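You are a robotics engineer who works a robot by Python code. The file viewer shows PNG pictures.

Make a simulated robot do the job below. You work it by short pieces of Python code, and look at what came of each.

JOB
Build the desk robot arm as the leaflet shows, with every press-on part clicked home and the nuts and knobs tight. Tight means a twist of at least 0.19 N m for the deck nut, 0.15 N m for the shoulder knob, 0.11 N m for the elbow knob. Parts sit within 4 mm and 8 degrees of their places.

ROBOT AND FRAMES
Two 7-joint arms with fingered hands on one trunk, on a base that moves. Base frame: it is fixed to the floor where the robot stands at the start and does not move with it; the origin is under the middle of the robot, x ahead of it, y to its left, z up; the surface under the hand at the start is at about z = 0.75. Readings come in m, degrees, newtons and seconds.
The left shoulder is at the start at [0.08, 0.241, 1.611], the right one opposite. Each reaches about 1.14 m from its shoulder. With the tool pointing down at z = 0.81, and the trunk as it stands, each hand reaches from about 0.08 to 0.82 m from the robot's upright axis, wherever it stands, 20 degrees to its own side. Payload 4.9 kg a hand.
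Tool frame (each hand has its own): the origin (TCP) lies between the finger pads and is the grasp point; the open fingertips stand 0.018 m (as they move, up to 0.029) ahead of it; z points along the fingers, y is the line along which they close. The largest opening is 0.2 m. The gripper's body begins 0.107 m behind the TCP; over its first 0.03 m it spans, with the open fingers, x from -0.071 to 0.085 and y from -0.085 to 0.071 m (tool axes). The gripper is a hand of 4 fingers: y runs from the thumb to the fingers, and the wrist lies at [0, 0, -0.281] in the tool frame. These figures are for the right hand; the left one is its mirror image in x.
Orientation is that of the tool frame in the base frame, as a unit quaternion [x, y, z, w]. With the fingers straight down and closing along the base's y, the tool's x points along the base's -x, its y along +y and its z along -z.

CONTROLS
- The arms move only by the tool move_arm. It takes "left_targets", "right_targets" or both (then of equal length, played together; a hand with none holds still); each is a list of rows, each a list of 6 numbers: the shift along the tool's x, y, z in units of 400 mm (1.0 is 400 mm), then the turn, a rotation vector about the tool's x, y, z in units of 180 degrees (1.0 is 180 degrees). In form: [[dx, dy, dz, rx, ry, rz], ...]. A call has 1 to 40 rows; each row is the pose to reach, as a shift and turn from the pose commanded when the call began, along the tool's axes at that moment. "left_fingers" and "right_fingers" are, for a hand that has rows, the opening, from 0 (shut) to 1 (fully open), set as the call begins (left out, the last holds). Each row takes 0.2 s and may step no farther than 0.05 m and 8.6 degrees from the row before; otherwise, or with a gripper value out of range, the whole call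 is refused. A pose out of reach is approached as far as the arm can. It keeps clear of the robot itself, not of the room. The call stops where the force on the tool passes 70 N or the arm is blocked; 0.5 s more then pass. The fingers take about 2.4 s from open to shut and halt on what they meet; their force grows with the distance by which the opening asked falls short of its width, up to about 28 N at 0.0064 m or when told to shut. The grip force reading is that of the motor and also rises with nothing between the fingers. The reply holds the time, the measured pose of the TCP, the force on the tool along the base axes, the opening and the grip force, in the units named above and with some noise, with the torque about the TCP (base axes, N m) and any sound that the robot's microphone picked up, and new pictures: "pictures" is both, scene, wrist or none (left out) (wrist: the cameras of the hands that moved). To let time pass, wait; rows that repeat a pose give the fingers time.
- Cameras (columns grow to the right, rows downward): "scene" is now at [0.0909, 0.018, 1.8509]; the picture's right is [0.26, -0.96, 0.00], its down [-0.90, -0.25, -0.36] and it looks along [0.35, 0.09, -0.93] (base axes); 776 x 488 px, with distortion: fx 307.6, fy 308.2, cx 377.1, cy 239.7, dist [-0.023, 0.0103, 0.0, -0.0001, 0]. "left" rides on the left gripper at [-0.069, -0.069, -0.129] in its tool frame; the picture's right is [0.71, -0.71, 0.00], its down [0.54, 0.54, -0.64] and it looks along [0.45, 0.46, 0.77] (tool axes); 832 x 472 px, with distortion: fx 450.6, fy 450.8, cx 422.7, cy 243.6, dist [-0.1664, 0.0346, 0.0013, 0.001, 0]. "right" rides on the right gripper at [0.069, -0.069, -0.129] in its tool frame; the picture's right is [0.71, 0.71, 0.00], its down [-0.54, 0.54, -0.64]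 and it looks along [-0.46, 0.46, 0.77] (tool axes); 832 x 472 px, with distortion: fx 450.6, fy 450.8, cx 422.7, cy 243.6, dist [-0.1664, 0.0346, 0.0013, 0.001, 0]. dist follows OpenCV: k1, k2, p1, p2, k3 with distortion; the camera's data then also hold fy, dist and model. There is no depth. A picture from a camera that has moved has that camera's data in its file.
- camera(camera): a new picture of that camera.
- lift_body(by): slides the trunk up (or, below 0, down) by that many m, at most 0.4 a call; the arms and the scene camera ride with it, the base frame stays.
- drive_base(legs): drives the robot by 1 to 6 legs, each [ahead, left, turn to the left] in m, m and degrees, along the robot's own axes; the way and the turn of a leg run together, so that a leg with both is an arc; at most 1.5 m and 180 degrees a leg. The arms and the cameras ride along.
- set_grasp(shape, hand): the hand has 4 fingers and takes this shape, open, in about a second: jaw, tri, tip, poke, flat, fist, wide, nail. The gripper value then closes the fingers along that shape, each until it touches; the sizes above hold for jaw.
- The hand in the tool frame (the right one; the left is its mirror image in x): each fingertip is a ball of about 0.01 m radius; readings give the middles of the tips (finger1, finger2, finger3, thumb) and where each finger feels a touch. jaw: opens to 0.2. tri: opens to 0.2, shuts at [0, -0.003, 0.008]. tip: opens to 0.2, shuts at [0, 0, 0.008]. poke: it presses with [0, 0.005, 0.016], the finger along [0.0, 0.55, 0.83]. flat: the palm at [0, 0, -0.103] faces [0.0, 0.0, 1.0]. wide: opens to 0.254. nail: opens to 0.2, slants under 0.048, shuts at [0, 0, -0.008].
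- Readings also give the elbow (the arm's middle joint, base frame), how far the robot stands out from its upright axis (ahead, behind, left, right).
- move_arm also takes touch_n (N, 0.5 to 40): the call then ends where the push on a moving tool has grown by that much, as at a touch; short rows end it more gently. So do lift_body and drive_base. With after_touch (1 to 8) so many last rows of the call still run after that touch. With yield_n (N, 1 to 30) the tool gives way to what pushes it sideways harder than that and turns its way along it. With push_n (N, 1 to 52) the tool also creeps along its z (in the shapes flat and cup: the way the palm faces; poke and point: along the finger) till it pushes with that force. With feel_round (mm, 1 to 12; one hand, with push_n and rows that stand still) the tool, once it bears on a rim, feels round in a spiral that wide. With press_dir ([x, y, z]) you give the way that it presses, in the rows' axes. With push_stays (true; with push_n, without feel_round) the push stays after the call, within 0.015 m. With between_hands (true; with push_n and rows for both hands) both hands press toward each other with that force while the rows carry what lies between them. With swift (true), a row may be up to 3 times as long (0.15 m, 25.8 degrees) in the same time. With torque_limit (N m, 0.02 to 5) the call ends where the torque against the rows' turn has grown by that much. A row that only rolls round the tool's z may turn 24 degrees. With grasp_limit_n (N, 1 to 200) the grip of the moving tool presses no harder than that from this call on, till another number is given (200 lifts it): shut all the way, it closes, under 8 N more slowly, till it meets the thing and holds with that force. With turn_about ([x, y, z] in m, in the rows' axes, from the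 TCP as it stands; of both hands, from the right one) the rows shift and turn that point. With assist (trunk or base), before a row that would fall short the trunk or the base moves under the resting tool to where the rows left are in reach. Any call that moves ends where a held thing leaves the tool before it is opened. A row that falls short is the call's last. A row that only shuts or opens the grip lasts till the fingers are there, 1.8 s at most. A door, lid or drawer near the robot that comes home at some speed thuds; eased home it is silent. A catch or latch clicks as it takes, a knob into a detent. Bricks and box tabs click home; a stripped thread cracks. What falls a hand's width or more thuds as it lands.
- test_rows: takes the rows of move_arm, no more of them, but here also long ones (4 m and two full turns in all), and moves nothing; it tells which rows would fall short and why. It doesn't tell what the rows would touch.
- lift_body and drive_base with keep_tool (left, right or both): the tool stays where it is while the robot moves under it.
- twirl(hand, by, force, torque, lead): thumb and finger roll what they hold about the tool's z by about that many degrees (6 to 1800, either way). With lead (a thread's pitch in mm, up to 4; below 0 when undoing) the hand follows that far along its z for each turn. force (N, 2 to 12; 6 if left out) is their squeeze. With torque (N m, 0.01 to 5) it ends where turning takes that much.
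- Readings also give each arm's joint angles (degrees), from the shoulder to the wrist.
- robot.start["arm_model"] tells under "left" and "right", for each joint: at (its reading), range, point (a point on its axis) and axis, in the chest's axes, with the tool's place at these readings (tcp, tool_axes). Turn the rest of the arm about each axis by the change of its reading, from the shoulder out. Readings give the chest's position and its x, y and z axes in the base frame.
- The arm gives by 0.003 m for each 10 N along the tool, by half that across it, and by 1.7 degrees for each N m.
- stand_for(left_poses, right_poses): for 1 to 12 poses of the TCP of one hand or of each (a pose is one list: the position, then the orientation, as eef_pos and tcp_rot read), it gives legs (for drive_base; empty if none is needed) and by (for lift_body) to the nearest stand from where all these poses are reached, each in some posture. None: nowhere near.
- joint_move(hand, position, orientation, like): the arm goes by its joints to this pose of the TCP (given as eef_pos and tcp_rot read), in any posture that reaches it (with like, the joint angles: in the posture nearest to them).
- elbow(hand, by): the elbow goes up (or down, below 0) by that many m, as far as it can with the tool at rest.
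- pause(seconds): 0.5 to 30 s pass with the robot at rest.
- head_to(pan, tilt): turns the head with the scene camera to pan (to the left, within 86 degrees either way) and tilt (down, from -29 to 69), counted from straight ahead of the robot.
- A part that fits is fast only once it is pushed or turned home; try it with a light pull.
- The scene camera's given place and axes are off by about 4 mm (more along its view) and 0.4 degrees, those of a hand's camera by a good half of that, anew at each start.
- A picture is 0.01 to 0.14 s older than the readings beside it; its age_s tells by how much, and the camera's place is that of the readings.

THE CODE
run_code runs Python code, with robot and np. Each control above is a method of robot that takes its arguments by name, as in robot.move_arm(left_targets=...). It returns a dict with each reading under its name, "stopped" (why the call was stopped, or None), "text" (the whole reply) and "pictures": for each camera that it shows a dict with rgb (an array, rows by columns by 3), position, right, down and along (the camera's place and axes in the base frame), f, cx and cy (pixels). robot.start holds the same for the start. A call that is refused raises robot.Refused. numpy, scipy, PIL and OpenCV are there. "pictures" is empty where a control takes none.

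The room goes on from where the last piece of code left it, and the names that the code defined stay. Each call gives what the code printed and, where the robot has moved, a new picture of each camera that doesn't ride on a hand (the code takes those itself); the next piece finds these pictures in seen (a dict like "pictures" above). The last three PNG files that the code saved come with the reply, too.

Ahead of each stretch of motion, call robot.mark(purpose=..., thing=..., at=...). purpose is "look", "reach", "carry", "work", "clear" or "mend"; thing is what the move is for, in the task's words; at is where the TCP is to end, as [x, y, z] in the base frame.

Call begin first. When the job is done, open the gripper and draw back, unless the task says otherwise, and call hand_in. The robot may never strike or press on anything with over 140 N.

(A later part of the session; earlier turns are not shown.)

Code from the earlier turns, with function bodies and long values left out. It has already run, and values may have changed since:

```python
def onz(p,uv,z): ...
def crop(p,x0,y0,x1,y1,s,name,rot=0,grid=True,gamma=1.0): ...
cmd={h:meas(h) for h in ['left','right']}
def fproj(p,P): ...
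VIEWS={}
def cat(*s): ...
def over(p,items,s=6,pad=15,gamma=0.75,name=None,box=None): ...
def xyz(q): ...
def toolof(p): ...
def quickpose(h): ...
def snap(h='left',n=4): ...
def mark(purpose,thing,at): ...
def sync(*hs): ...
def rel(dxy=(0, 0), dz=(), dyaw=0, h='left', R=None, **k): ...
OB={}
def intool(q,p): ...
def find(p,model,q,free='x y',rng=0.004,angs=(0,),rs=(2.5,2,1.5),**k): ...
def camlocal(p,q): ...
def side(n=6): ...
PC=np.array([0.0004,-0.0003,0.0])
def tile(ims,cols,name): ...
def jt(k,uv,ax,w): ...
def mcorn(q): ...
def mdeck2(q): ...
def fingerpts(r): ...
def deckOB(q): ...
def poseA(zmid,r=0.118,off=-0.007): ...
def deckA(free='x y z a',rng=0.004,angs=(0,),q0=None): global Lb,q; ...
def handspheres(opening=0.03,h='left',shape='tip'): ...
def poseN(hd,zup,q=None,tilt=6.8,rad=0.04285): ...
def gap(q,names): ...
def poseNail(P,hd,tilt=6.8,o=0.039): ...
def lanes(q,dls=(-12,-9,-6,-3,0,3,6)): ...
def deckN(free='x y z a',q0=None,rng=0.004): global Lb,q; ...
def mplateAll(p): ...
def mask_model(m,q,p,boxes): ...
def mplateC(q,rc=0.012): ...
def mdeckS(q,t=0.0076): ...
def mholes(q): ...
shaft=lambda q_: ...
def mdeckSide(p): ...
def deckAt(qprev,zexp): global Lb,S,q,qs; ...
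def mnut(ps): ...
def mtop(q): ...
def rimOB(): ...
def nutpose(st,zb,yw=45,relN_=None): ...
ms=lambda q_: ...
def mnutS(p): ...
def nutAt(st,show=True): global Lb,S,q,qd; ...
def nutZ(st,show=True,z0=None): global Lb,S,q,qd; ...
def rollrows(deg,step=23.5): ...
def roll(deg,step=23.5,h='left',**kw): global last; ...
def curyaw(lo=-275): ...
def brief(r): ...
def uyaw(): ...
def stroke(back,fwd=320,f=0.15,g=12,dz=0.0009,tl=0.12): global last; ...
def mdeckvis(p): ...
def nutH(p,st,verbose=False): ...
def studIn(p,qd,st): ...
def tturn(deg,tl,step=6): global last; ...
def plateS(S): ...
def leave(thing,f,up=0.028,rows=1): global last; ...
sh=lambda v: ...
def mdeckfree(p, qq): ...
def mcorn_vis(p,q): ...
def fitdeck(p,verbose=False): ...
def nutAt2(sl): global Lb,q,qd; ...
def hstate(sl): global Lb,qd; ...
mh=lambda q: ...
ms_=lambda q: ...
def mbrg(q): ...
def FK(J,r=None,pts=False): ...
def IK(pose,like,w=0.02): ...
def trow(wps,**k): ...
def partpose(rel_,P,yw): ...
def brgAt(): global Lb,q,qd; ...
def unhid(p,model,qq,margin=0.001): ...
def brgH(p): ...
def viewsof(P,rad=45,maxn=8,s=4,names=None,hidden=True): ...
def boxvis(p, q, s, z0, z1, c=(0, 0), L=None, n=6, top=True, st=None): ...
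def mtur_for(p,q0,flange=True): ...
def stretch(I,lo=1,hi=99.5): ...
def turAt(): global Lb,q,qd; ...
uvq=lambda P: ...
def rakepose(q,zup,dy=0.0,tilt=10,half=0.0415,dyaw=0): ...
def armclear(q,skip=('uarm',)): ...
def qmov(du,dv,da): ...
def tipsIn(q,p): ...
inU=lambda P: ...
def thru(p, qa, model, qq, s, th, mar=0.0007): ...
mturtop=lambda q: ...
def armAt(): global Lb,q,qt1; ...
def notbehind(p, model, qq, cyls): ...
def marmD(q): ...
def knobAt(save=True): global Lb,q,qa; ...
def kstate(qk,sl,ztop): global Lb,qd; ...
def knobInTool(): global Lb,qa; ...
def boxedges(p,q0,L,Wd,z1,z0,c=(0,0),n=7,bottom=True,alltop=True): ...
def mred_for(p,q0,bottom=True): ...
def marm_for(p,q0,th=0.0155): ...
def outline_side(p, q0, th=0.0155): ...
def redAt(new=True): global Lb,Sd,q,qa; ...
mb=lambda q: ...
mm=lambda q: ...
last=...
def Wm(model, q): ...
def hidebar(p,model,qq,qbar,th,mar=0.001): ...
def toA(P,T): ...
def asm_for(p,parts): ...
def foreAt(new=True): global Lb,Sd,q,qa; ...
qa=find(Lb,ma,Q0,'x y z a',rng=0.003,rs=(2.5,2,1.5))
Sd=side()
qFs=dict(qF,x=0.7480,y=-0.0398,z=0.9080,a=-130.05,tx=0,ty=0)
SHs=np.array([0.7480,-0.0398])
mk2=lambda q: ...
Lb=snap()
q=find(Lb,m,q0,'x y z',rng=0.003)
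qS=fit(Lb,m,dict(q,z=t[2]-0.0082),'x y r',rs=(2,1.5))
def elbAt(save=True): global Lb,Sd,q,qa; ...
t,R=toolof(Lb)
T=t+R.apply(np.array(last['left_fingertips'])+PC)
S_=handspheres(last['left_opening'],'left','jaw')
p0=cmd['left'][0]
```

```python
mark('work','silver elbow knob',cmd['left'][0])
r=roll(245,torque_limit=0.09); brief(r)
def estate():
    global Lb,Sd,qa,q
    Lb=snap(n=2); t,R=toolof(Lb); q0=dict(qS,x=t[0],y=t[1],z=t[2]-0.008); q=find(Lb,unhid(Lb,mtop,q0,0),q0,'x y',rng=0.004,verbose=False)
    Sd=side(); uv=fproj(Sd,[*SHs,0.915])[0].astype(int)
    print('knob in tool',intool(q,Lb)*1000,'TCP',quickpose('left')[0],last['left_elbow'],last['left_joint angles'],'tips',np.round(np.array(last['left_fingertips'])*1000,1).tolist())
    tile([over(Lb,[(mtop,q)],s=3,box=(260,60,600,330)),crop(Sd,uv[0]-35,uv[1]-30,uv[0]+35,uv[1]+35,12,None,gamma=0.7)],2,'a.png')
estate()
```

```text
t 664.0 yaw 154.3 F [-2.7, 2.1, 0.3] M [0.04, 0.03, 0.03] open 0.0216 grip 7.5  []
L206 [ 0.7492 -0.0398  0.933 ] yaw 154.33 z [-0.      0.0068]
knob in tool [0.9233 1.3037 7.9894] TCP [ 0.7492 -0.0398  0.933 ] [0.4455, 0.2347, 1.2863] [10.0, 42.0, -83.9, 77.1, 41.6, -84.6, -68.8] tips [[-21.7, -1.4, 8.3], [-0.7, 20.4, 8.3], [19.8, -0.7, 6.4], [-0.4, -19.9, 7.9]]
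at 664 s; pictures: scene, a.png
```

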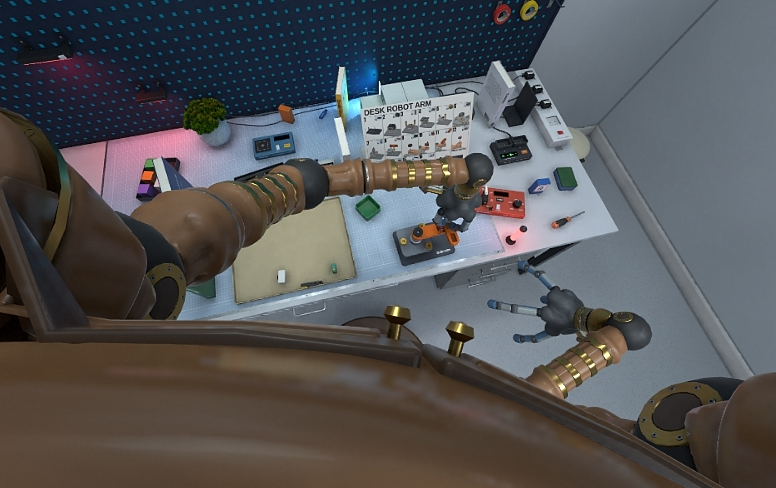

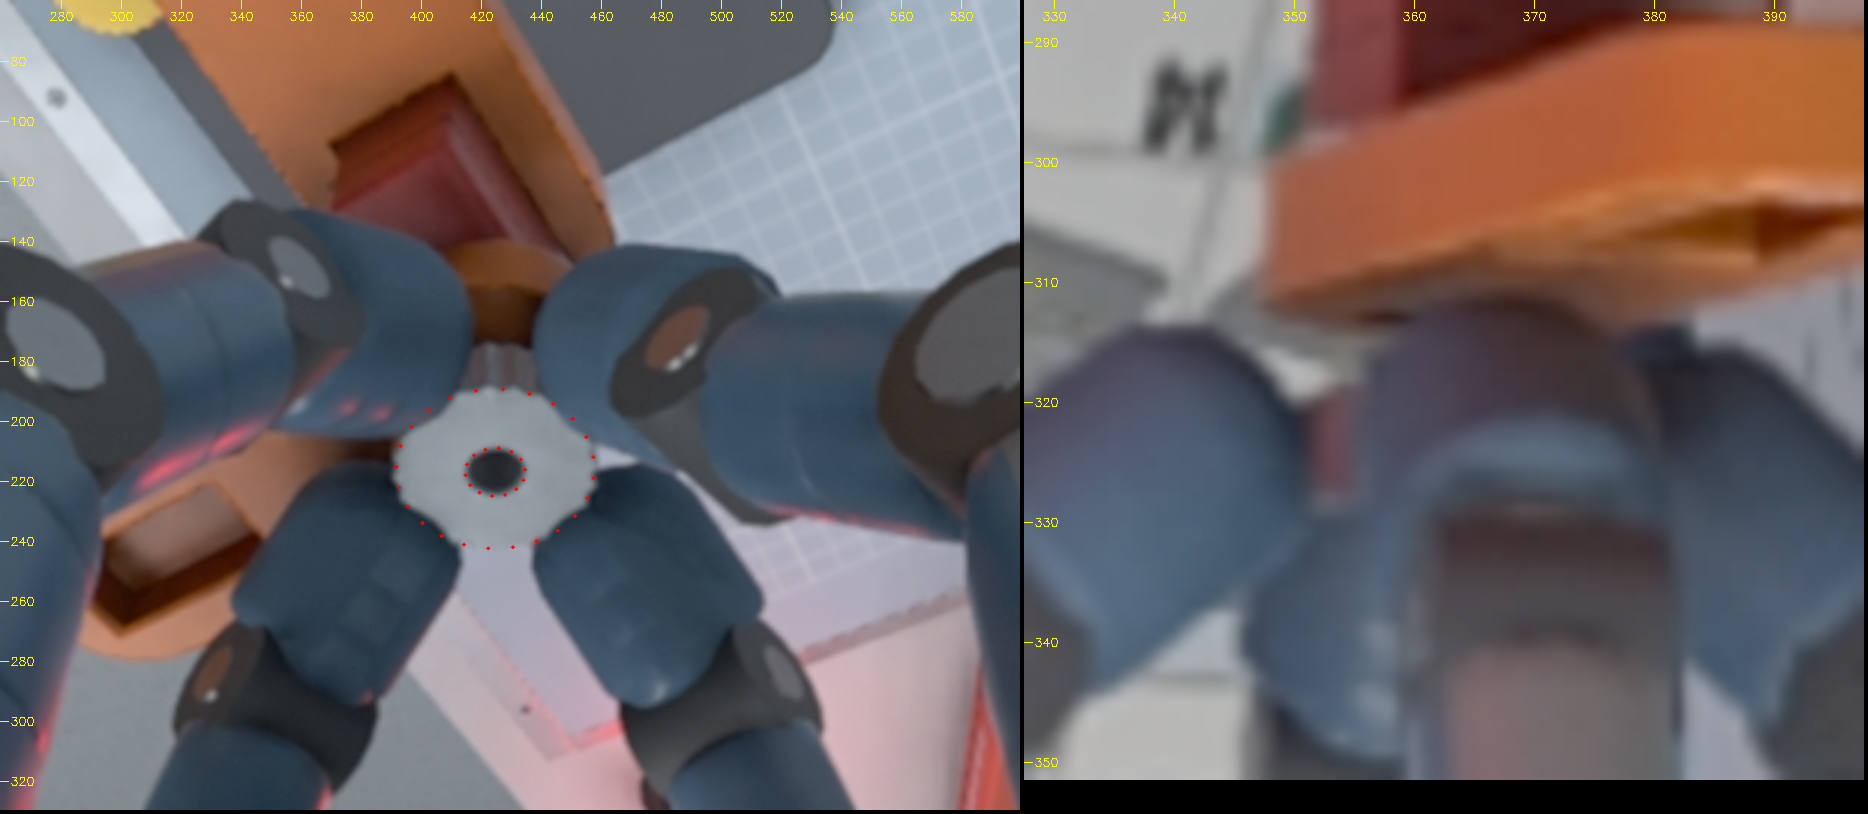

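```python
def stroke2(back,fwd,dxy=(0,0),f=0.167,g=11,dz=0.0008,tl=0.09):
    global last
    r=robot.move_arm(left_targets=[[0]*6]+rollrows(-back),left_fingers=f); last=r
    R=quickpose('left')[1]; d=R.inv().apply([dxy[0],dxy[1],-dz])/0.4
    r=robot.move_arm(left_targets=[[*map(float,d),0,0,0]],left_fingers=0.0,grasp_limit_n=g); last=r
    print('grip',r['left_grip_force'],r['left_force'],r.get('left_touch'))
    r=roll(fwd,torque_limit=tl); brief(r); return r
r=stroke2(250,250,(-0.0004,0.0004)); estate()
```

```text
grip 0.2 [-0.2, 1.0, 1.3] [[-0.0117, -0.0016, 0.0091], [-0.0006, 0.0139, 0.0086], [0.0137, 0.001, 0.0091], [0.0015, -0.0115, 0.0086]]
t 671.3 yaw 154.5 F [-3.5, 0.0, 0.9] M [0.02, 0.02, 0.05] open 0.0216 grip 10.7  []
L207 [ 0.7484 -0.0402  0.9333] yaw 154.51 z [0.001  0.0026]
knob in tool [2.1114 1.1085 7.9965] TCP [ 0.7484 -0.0402  0.9333] [0.4402, 0.2362, 1.2833] [10.2, 41.3, -83.1, 77.3, 40.9, -84.9, -69.2] tips [[-20.0, -1.2, 7.7], [-0.5, 20.0, 7.9], [19.9, -1.3, 7.6], [-0.2, -19.5, 7.5]]
at 671 s; pictures: scene, a.png
```

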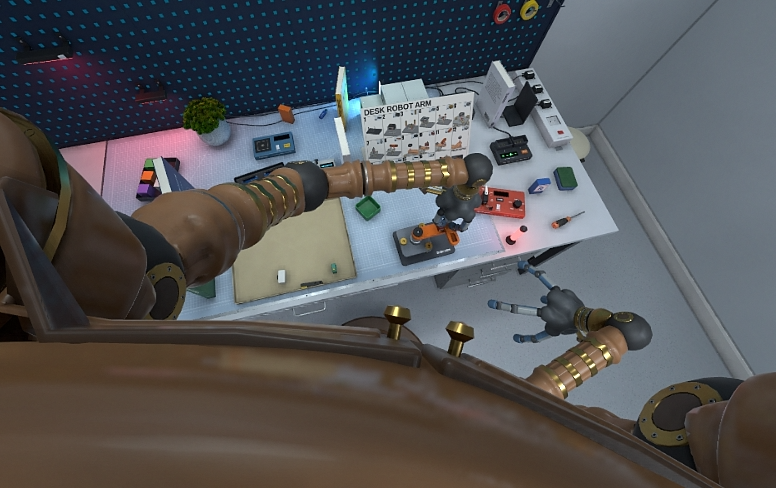

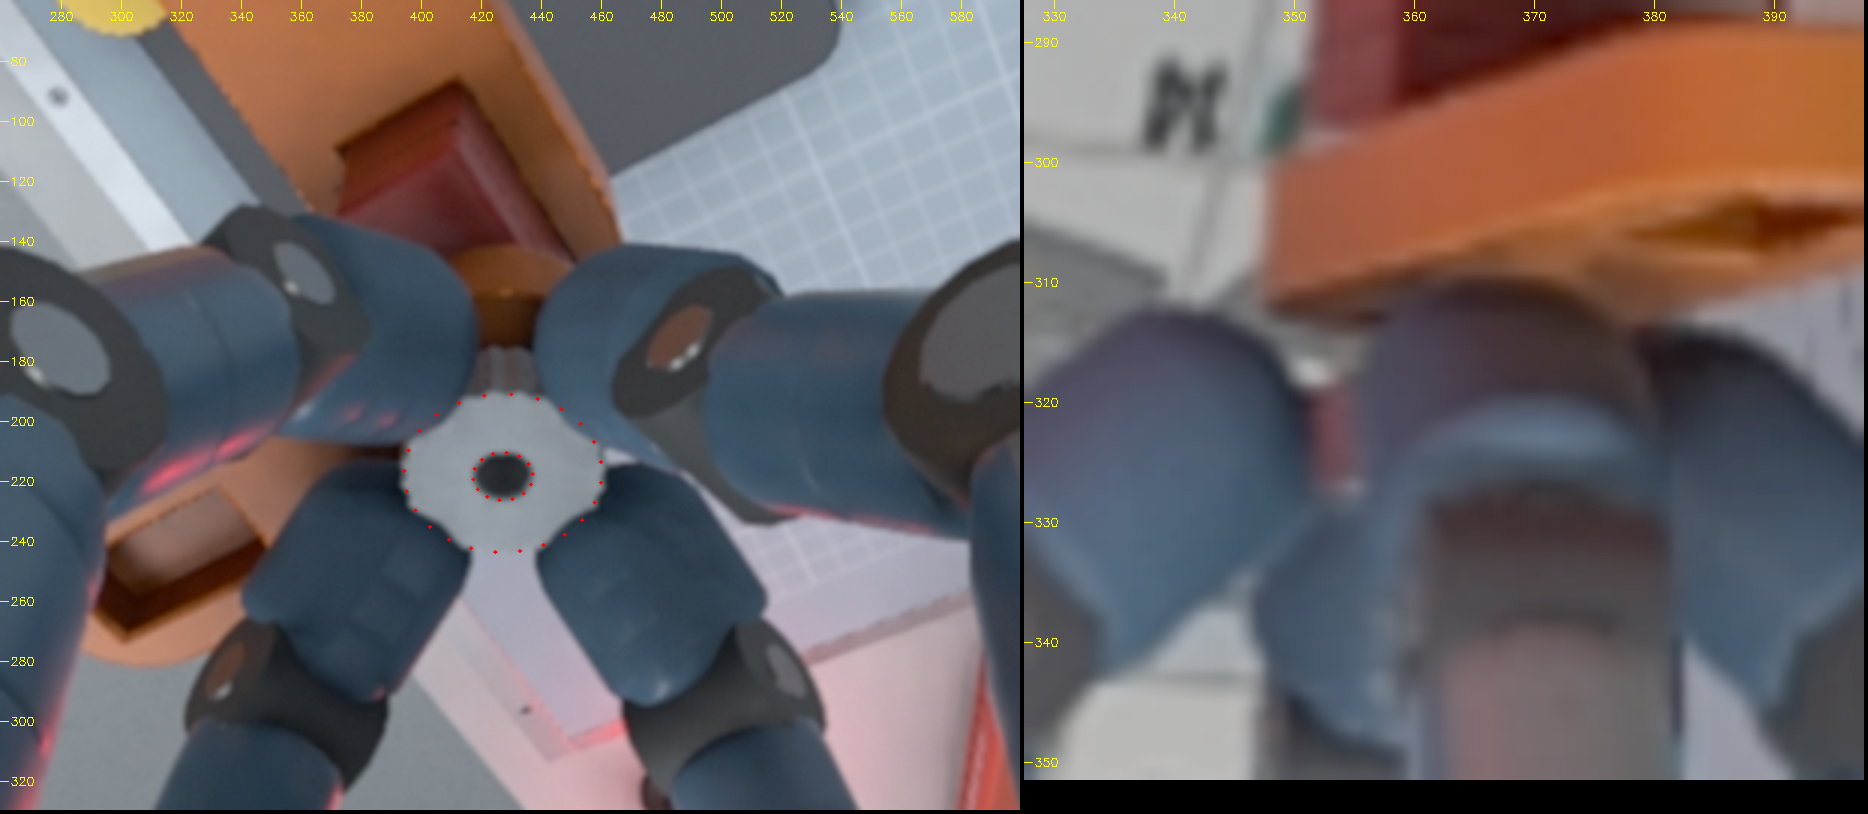

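```python
for i in range(3):
    r=stroke2(250,250,(-0.0003,0.0) if i==0 else (0,0),dz=0.0008)
    if r['stopped']: break
estate()
```

```text
grip 7.8 [-0.4, -0.5, -0.5] [[-0.0121, 0.0014, 0.0087], [0.0008, 0.0124, 0.0076], [0.013, 0.0009, 0.0073], [-0.0005, -0.0125, 0.0066]]
t 679.2 yaw 154.7 F [-1.6, -0.6, 0.2] M [-0.01, 0.01, 0.06] open 0.0235 grip 10.4  []
grip 7.6 [0.0, 0.3, -0.2] [[-0.0124, 0.0016, 0.0075], [0.0007, 0.0138, 0.0088], [0.0138, 0.0004, 0.0073], [-0.0003, -0.012, 0.0089]]
t 687.1 yaw 154.7 F [-0.2, 2.1, 1.3] M [0.03, -0.01, 0.02] open 0.0209 grip 7.5  []
grip 10.8 [0.9, -0.8, 0.4] [[-0.013, -0.0019, 0.0079], [-0.0009, 0.0137, 0.0065], [0.0126, 0.0014, 0.0088], [0.0007, -0.0126, 0.0078]]
t 695.2 yaw 155.0 F [-0.1, 1.0, 0.2] M [0.03, 0.03, 0.01] open 0.0228 grip 11.4  []
L208 [ 0.7496 -0.0412  0.9294] yaw 154.96 z [-0.0015 -0.001 ]
knob in tool [1.93   1.5289 8.0005] TCP [ 0.7496 -0.0412  0.9294] [0.44, 0.2334, 1.2807] [10.0, 40.6, -82.2, 76.9, 40.2, -85.2, -69.5] tips [[-19.8, 0.0, 8.3], [1.1, 20.4, 7.0], [20.8, -0.3, 7.5], [-0.1, -19.1, 8.1]]
at 695 s; pictures: scene, a.png
```

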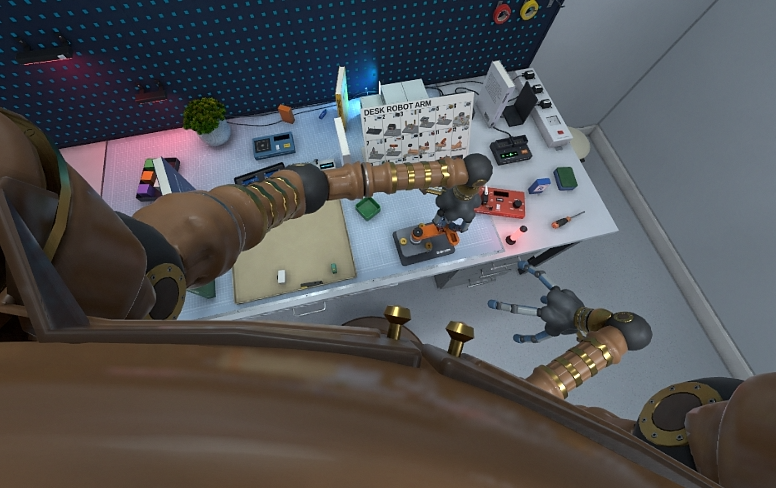

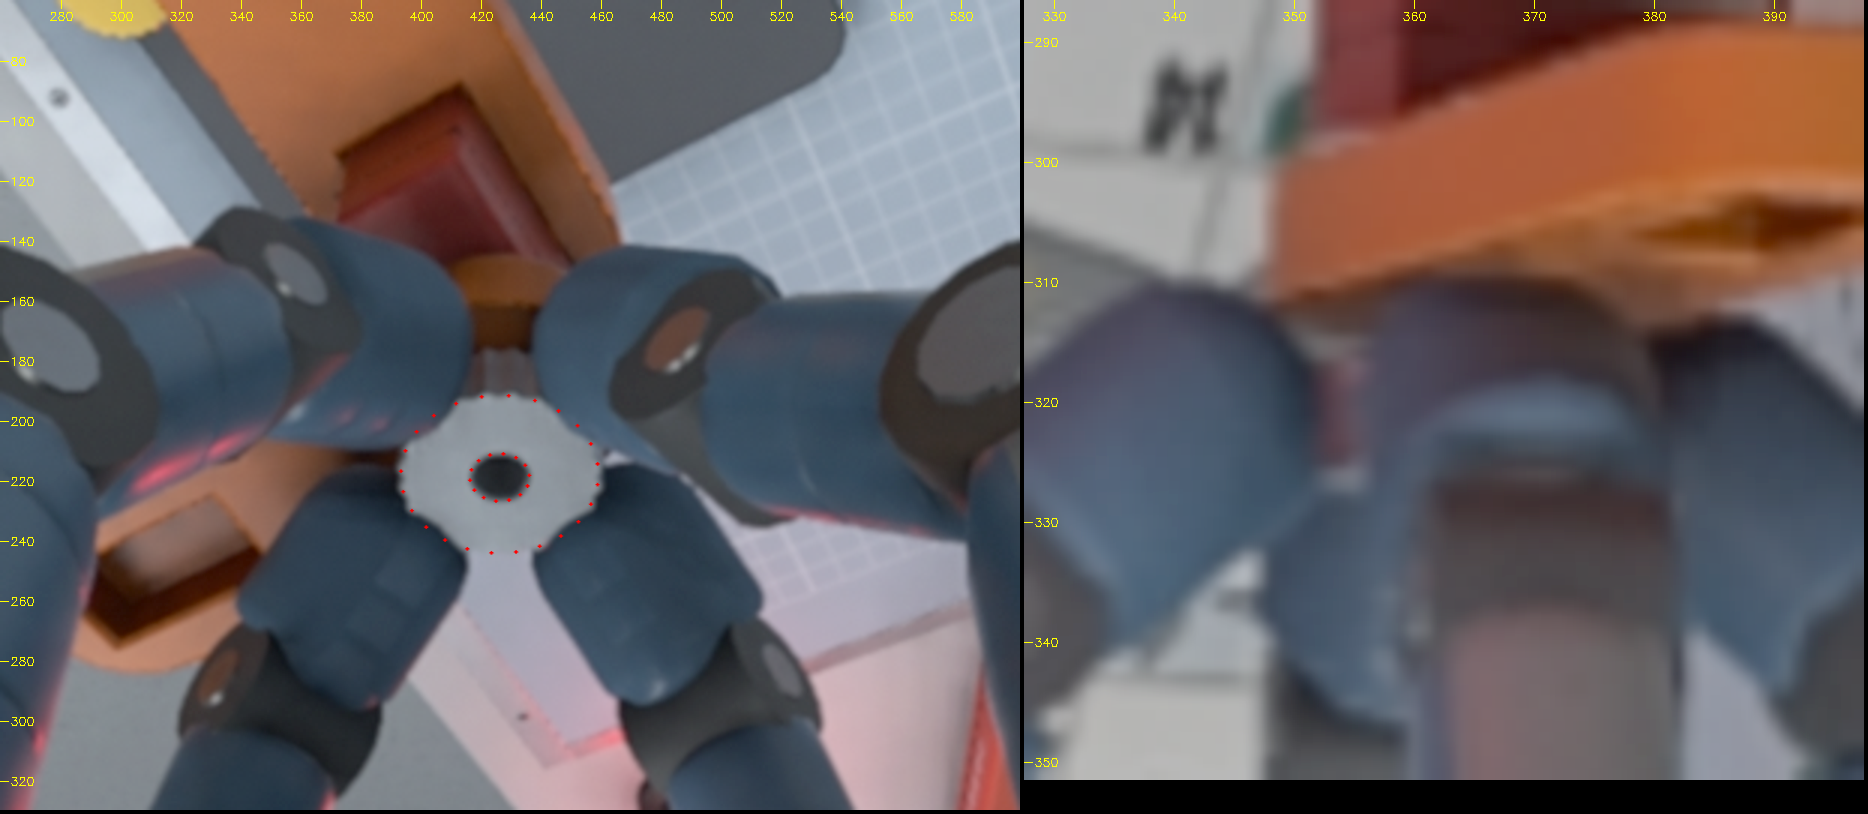

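```python
Sd=side(12)
d=SHs-Sd['position'][:2]; d/=np.linalg.norm(d); lft=np.array([d[1],-d[0]])
for z in (0.9085,0.911,0.913,0.919,0.922,0.924):
    print(z,fproj(Sd,[[*(SHs+lft*0.0105-d*0.007),z],[*(SHs+lft*0.0105+d*0.007),z]]).round(1).tolist())
mf=marm_for(Sd,qFs,0.0125)
over(Sd,[(mf,qFs)],s=18,box=(335,295,385,335),name='a.png',gamma=0.7); print(Sd['shift'])
```

```text
0.9085 [[353.9, 310.3], [354.1, 312.2]]
0.911 [[353.8, 312.6], [354.0, 314.5]]
0.913 [[353.7, 314.5], [353.9, 316.3]]
0.919 [[353.5, 320.2], [353.7, 321.8]]
0.922 [[353.4, 323.1], [353.6, 324.6]]
0.924 [[353.3, 325.0], [353.6, 326.5]]
[0.1196 0.3546]
at 695 s; pictures: a.png
```

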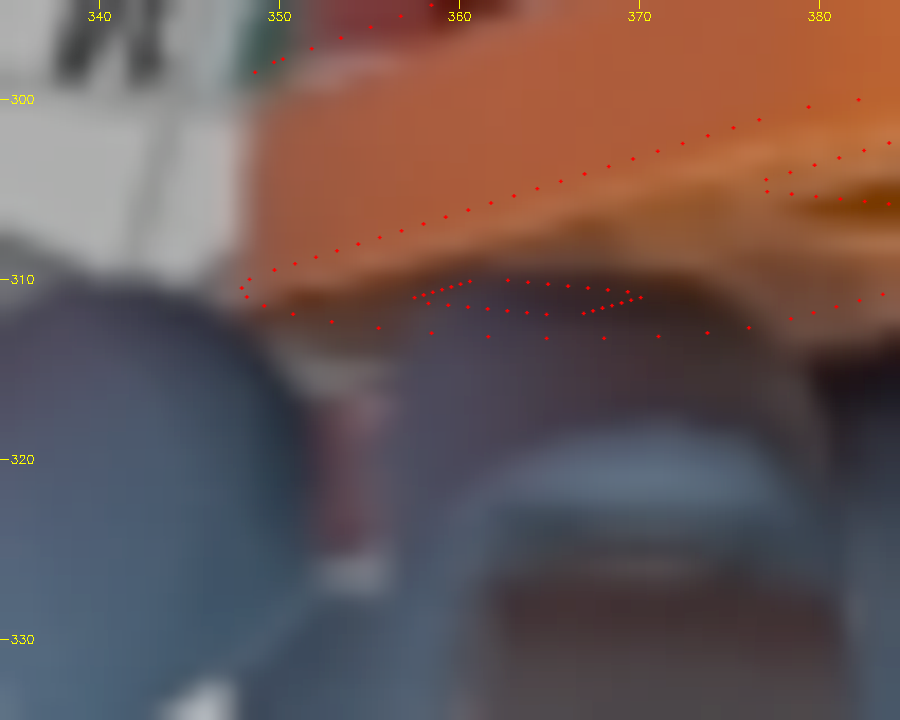

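```python
for i in range(2):
    r=stroke2(250,250,(0,0),dz=0.0)
    if r['stopped']: break
estate()
```

```text
grip 11.3 [-1.1, -0.9, 1.4] [[-0.0111, -0.0002, 0.008], [-0.0007, 0.0141, 0.0082], [0.0142, 0.0003, 0.0114], [0.0006, -0.0111, 0.008]]
t 703.0 yaw 167.1 F [4.7, -2.0, 1.2] M [0.01, 0.06, 0.16] open 0.0200 grip 11.2 stopped in row 12 (left hand): the torque grew by the amount asked; the commanded pose is now the measured one []
L209 [ 0.7507 -0.0391  0.9308] yaw 167.09 z [-0.0019  0.007 ]
knob in tool [-1.0792  1.2453  7.996 ] TCP [ 0.7507 -0.0391  0.9308] [0.4328, 0.2244, 1.271] [9.1, 38.9, -79.1, 76.6, 37.8, -86.6, -58.9] tips [[-21.0, 3.4, 8.0], [2.4, 20.4, 7.2], [17.5, -0.9, 7.2], [-0.8, -18.9, 8.5]]
at 703 s; pictures: scene, a.png
```

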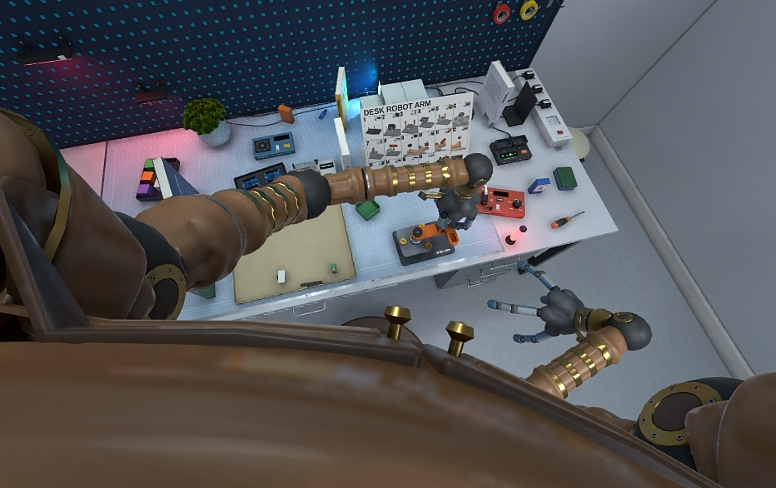

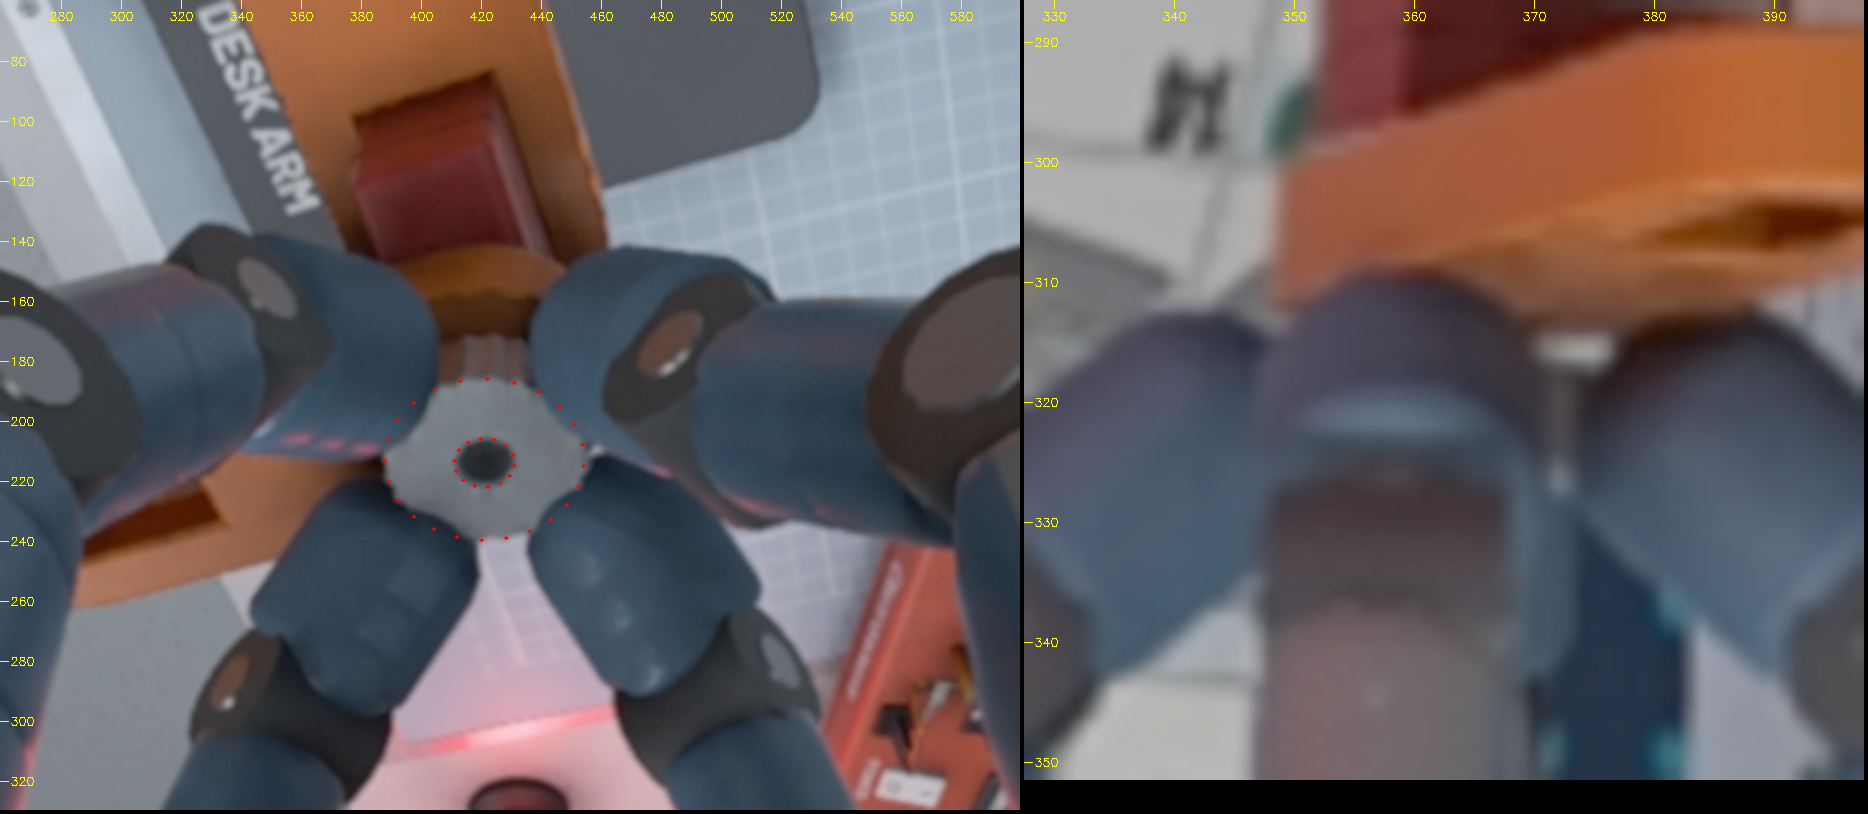

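```python
r=robot.pause(seconds=0.5); print(r['text'])
Sd=side(16)
tile([crop(Sd,335,290,400,340,14,None,rot=180,gamma=0.7),crop(VIEWS['RB'],832-565,472-305,832-475,472-180,8,None,rot=180,gamma=0.7)],2,'a.png')
```

```text
t: 703.6
left_eef_pos: [0.749, -0.0399, 0.9305]
left_tcp_rot: [0.994, -0.112, -0.002, -0.004]
left_force: [5.0, -2.4, 2.1]
left_mean force: [5.24, -3.06, 1.31]
left_moment: [0.0, 0.04, 0.19]
left_opening: 0.0202
left_grip_force: 11.0
left_shape: jaw
left_fingertips: [[-0.021, 0.0034, 0.008], [0.0004, 0.0202, 0.0073], [0.0185, 0.0, 0.0081], [-0.0008, -0.0189, 0.0085]]
left_touch: [[-0.0151, 0.0017, 0.0103], [-0.0004, 0.0147, 0.0068], [0.0111, 0.0013, 0.0067], [-0.0014, -0.0123, 0.0082]]
left_joint angles: [9.2, 38.9, -79.1, 76.7, 37.8, -86.5, -58.9]
left_elbow: [0.4302, 0.2244, 1.2715]
right_eef_pos: [0.6417, -0.3577, 0.9212]
right_tcp_rot: [-0.309, 0.907, 0.256, 0.126]
right_force: [-0.2, -0.1, 0.6]
right_mean force: [-0.18, -0.03, 0.2]
right_moment: [0.0, 0.0, -0.01]
right_opening: 0.2
right_grip_force: 0.3
right_shape: jaw
right_fingertips: [[0.1089, 0.0008, 0.008], [0.0006, 0.109, 0.0079], [-0.1095, 0.0002, 0.0078], [-0.0006, -0.1098, 0.0081]]
right_joint angles: [31.3, -15.7, 15.4, 108.8, 36.3, -102.8, -148.7]
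right_elbow: [0.242, -0.3262, 1.1728]
trunk travel left (down, up): [-0.633, 0.207]
robot x, y, heading: [0.1723, -0.1317, 20.3]
stands out: [0.646, 0.3, 0.328, 0.576]
chest position: [0.1769, -0.1338, 1.6156]
chest axes: [[0.9391, 0.3435, -0.0031], [-0.3435, 0.9392, 0.0016], [0.0034, -0.0005, 1.0]]
head pan, tilt: [15.2, 68.7]
at 704 s; pictures: scene, a.png
```

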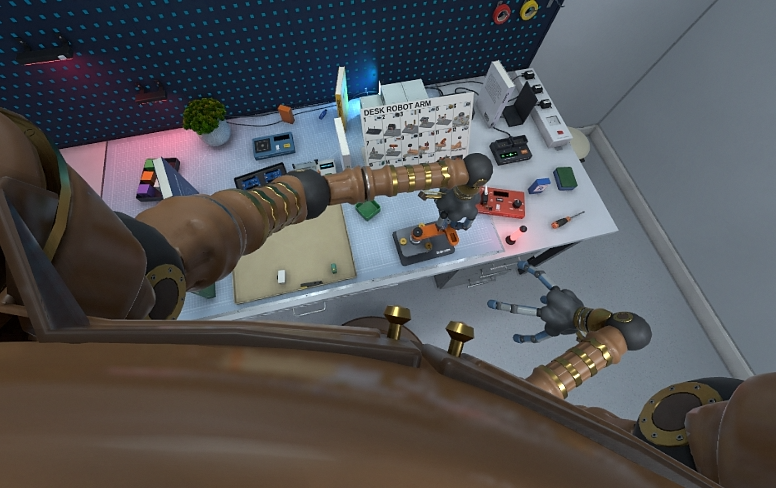

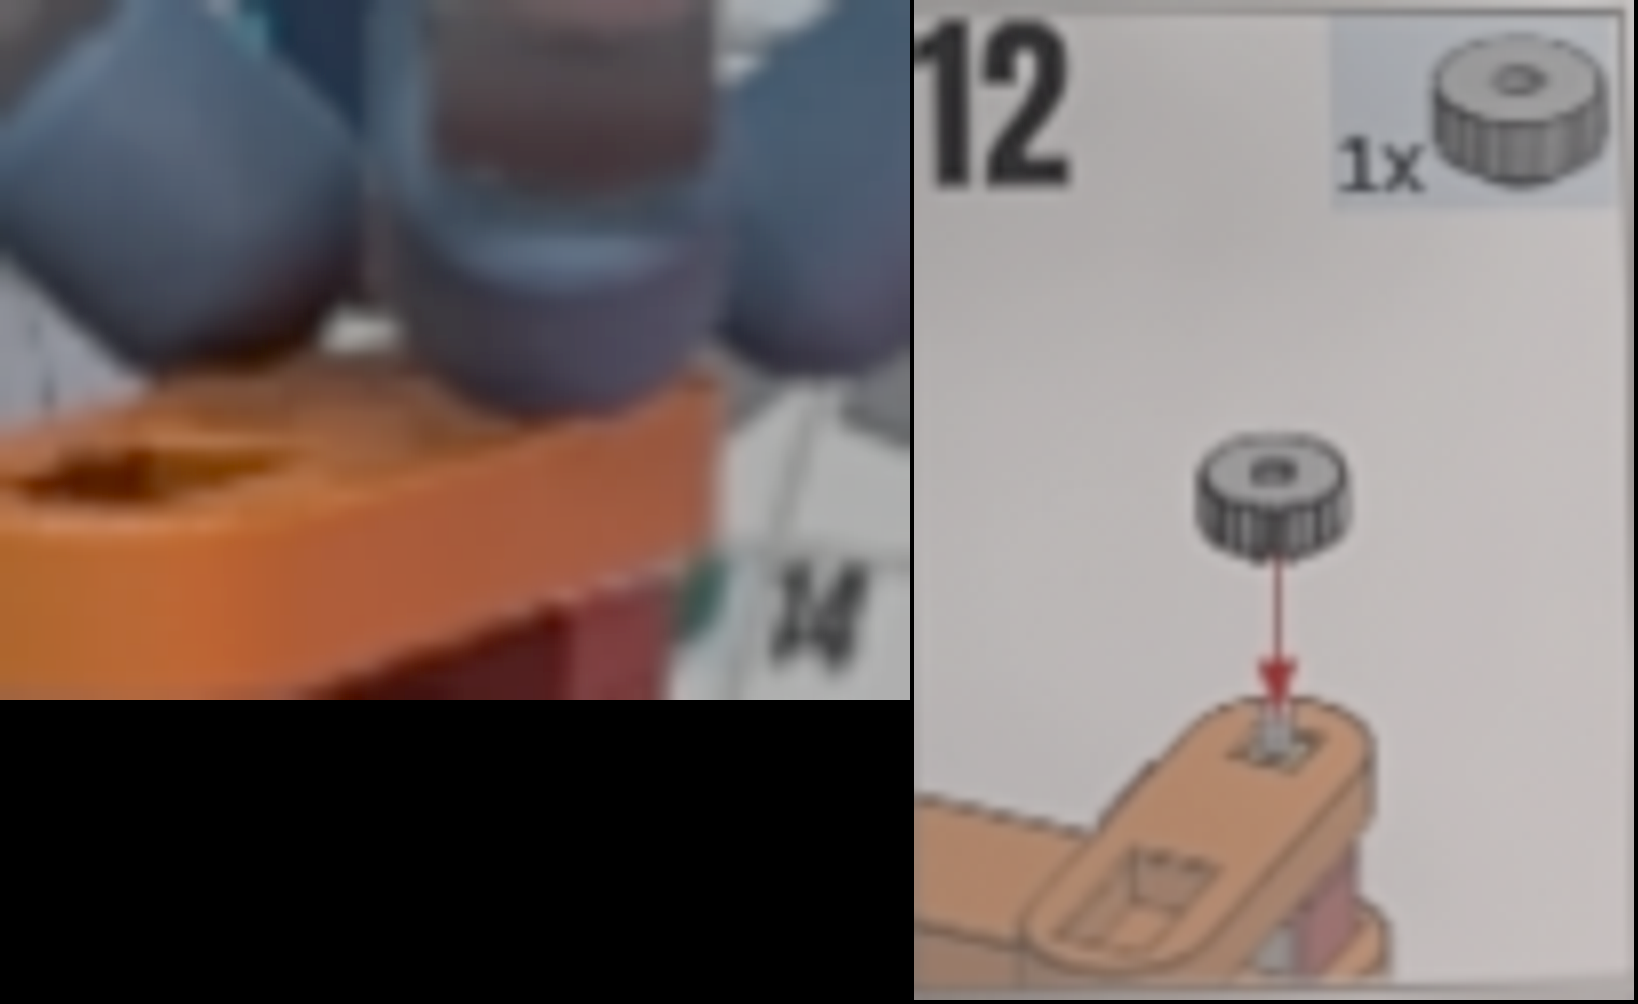

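```python
r=robot.move_arm(left_targets=[[0,0,0,0,0,(i+1)*1.5/180] for i in range(4)],left_fingers=0.0,grasp_limit_n=14,torque_limit=0.03); last=r; brief(r); cmd['left']=quickpose('left')
print(r['left_fingertips'],r['left_touch'])
for d,nm,uv in viewsof([0.415,0.215,0.781])[:14]: print(round(d,3),nm,uv)
```

```text
t 704.4 yaw 166.4 F [2.6, -1.7, 0.5] M [-0.02, 0.06, 0.26] open 0.0204 grip 14.5 stopped in row 3 (left hand): the torque grew by the amount asked; the commanded pose is now the measured one []
[[-0.021, 0.0034, 0.008], [0.0004, 0.0202, 0.0073], [0.0168, -0.0005, 0.0075], [-0.0008, -0.0189, 0.0085]] [[-0.0154, 0.0013, 0.01], [-0.0017, 0.0127, 0.0068], [0.0107, 0.0014, 0.0065], [-0.0027, -0.0121, 0.0088]]
0.142 L82 [108.4315 169.9012]
0.142 L94 [178.484  273.8153]
0.142 L93 [175.1413 272.9395]
0.142 L83 [118.1783 165.9327]
0.142 L84 [118.1783 165.9327]
0.143 L92 [176.7619 274.0915]
0.149 L81 [126.7858 158.8471]
0.15 L95 [185.4725 254.4424]
0.157 L90 [226.0409 316.6541]
0.158 L91 [226.5596 313.1756]
0.161 L63 [190.1572 250.0682]
0.165 L86 [125.3362 309.6515]
0.165 L87 [125.3362 309.6515]
0.167 L88 [129.9661 335.5784]
at 704 s; pictures: scene
```

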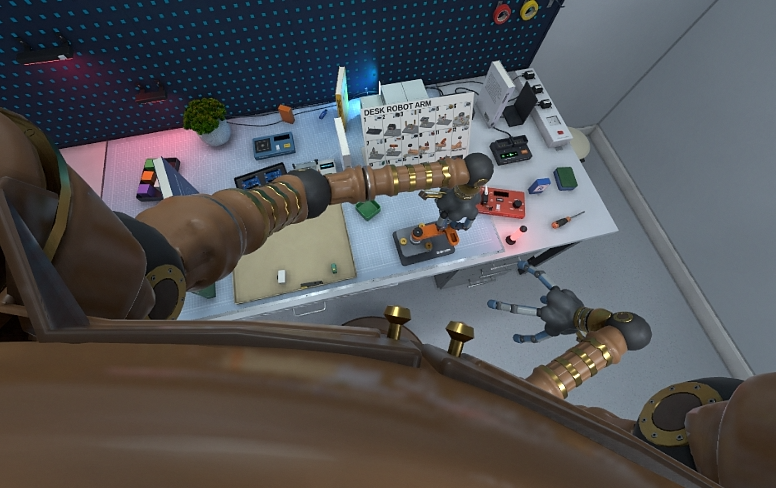

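```python
PG=np.array([0.415,0.213,0.772])
vs=viewsof(PG); print([(n,round(d,2)) for d,n,uv in vs])
ims=[]
for nm in ['L82','L94','L90','L63','L86']+[n for d,n,uv in vs if int(n[1:])>130][:5]:
    p=VIEWS[nm]; uv=fproj(p,PG)[0].astype(int); x0=max(0,uv[0]-75); y0=max(0,uv[1]-75)
    im=crop(p,x0,y0,x0+150,y0+150,3,None,gamma=0.6); ims.append(im); print(nm,p['position'].round(3))
tile(ims,4,'a.png'); print(OB['green'],OB['fing1'][[0,-1]])
```

```text
[('L82', np.float64(0.15)), ('L83', np.float64(0.15)), ('L84', np.float64(0.15)), ('L94', np.float64(0.15)), ('L93', np.float64(0.15)), ('L92', np.float64(0.15)), ('L81', np.float64(0.15)), ('L95', np.float64(0.16)), ('L90', np.float64(0.16)), ('L91', np.float64(0.17)), ('L63', np.float64(0.17)), ('L86', np.float64(0.17)), ('L87', np.float64(0.17)), ('L88', np.float64(0.17)), ('L43', np.float64(0.18)), ('L44', np.float64(0.18)), ('L96', np.float64(0.18)), ('L89', np.float64(0.18)), ('L62', np.float64(0.18)), ('L49', np.float64(0.18)), ('L48', np.float64(0.18)), ('L45', np.float64(0.18)), ('L51', np.float64(0.18)), ('L52', np.float64(0.18)), ('L103', np.float64(0.19)), ('L41', np.float64(0.19)), ('L67', np.float64(0.19)), ('L42', np.float64(0.19)), ('L66', np.float64(0.19)), ('L75', np.float64(0.19)), ('L68', np.float64(0.19)), ('L70', np.float64(0.19)), ('L71', np.float64(0.19)), ('L72', np.float64(0.19)), ('L47', np.float64(0.19)), ('L69', np.float64(0.19)), ('L74', np.float64(0.19)), ('L73', np.float64(0.19)), ('L61', np.float64(0.2)), ('L76', np.float64(0.2)), ('L55', np.float64(0.2)), ('L65', np.float64(0.2)), ('L77', np.float64(0.2)), ('L102', np.float64(0.21)), ('L104', np.float64(0.21)), ('L50', np.float64(0.22)), ('L85', np.float64(0.22)), ('L54', np.float64(0.24)), ('L80', np.float64(0.24)), ('L79', np.float64(0.24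)), ('L78', np.float64(0.24)), ('L46', np.float64(0.24)), ('L64', np.float64(0.24)), ('L53', np.float64(0.25)), ('L40', np.float64(0.25)), ('L18', np.float64(0.32)), ('L101', np.float64(0.34)), ('L150', np.float64(0.35)), ('L149', np.float64(0.35)), ('L152', np.float64(0.35)), ('L97', np.float64(0.35)), ('L98', np.float64(0.35)), ('L151', np.float64(0.36)), ('L148', np.float64(0.36)), ('L33', np.float64(0.36)), ('L114', np.float64(0.36)), ('L108', np.float64(0.36)), ('L184', np.float64(0.36)), ('L107', np.float64(0.36)), ('L113', np.float64(0.38)), ('L105', np.float64(0.38)), ('L106', np.float64(0.38)), ('L135', np.float64(0.38)), ('L122', np.float64(0.39)), ('L134', np.float64(0.39)), ('L138', np.float64(0.39)), ('L121', np.float64(0.39)), ('L16', np.float64(0.4)), ('L120', np.float64(0.4)), ('L132', np.float64(0.4)), ('L133', np.float64(0.4)), ('L183', np.float64(0.41)), ('L181', np.float64(0.41)), ('L182', np.float64(0.41)), ('L137', np.float64(0.41)), ('L158', np.float64(0.42)), ('L157', np.float64(0.43)), ('L156', np.float64(0.44)), ('L175', np.float64(0.45)), ('L190', np.float64(0.45)), ('L191', np.float64(0.45)), ('L173', np.float64(0.46)), ('L174', np.float64(0.46)), ('L189', np.float64(0.47)), ('L188', np.float64(0.47)), ('L205', np.float64(0.52)), ('L204', np.float64(0.53)), ('R23', np.float64(0.72)), ('R13', np.float64(0.72)), ('R28', np.float64(0.72)), ('R3', np.float64(0.72)), ('R17', np.float64(0.72)), ('R19', np.float64(0.72)), ('R21', np.float64(0.72))]
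L82 [0.322 0.325 0.89 ]
L94 [0.319 0.285 0.894]
L90 [0.315 0.296 0.899]
L63 [0.307 0.3   0.902]
L86 [0.326 0.348 0.908]
L150 [ 0.683 -0.077  0.963]
L149 [ 0.679 -0.075  0.966]
L152 [ 0.683 -0.077  0.972]
L151 [ 0.68  -0.077  0.976]
L148 [ 0.681 -0.077  0.977]
[[0.4159 0.2037 0.0085 0.781 ]
 [0.4204 0.2075 0.0085 0.781 ]
 [0.4248 0.2114 0.0085 0.781 ]
 [0.4293 0.2152 0.0085 0.781 ]
 [0.4182 0.2056 0.005  0.789 ]] [[0.3102 0.2639 0.007  0.764 ]
 [0.3566 0.2199 0.007  0.764 ]]
at 704 s; pictures: a.png
```

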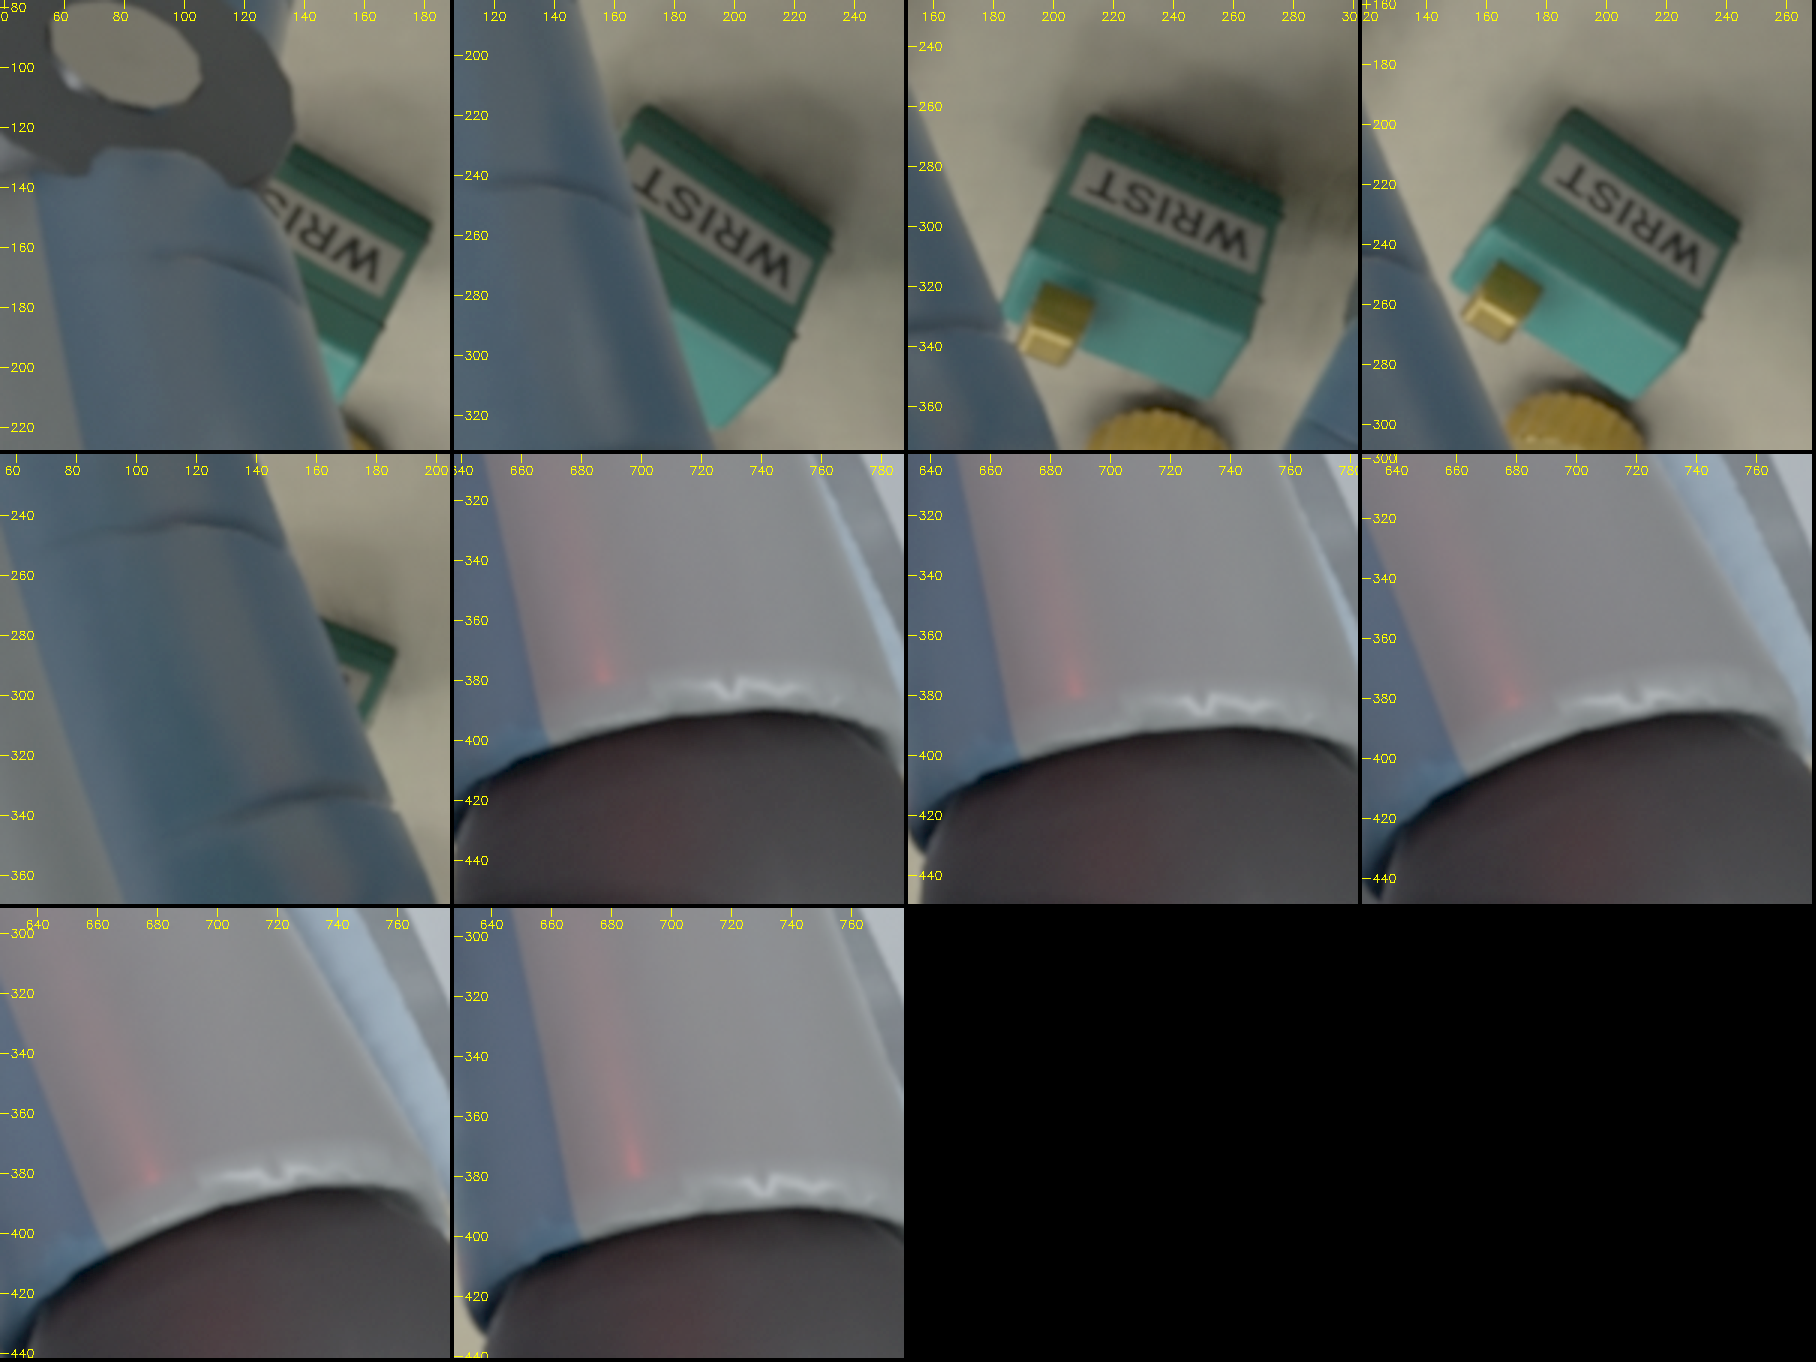

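```python
def mgreen_for(p,q0,bottom=True):
    b=boxedges(p,q0,'L','W',lambda q:0,lambda q:-q['H'],bottom=bottom); sq=boxedges(p,q0,'s','s',lambda q:q['hs'],lambda q:0,c=(q0['o'],0),n=4)
    def full(q):
        P,T=sq(q); P=P+[q['o']-q0['o'],0,0]; return cat(b(q),(P,T))
    P,T=b(q0); c=camlocal(p,q0); ok=np.ones(len(P),bool)
    for z in np.linspace(0,q0['hs'],5):
        k=(z-c[2])/(P[:,2]-c[2]); X=c+(P-c)*k[:,None]; ok&=np.abs(X[:,:2]-[q0['o'],0]).max(1)>q0['s']/2+0.0007
    ok=np.r_[ok,np.ones(len(full(q0)[0])-len(ok),bool)]
    return lambda q:tuple(x[ok] for x in full(q))
p=VIEWS['L90']
for z in (0.781,0.784,0.787): print(z,onz(p,[[195,308],[265,337],[252,357]],z).round(4).tolist())
print(onz(p,[[213,263],[276,291]],0.7535).round(4))
```

```text
0.781 [[0.4084, 0.2056, 0.781], [0.4283, 0.2248, 0.781], [0.4378, 0.2153, 0.781]]
0.784 [[0.406, 0.2079, 0.784], [0.4255, 0.2266, 0.784], [0.4347, 0.2173, 0.784]]
0.787 [[0.4037, 0.2102, 0.787], [0.4226, 0.2285, 0.787], [0.4316, 0.2194, 0.787]]
[[0.4089 0.2041 0.7535]
 [0.4292 0.2239 0.7535]]
at 704 s; pictures: none, as the robot has not moved
```

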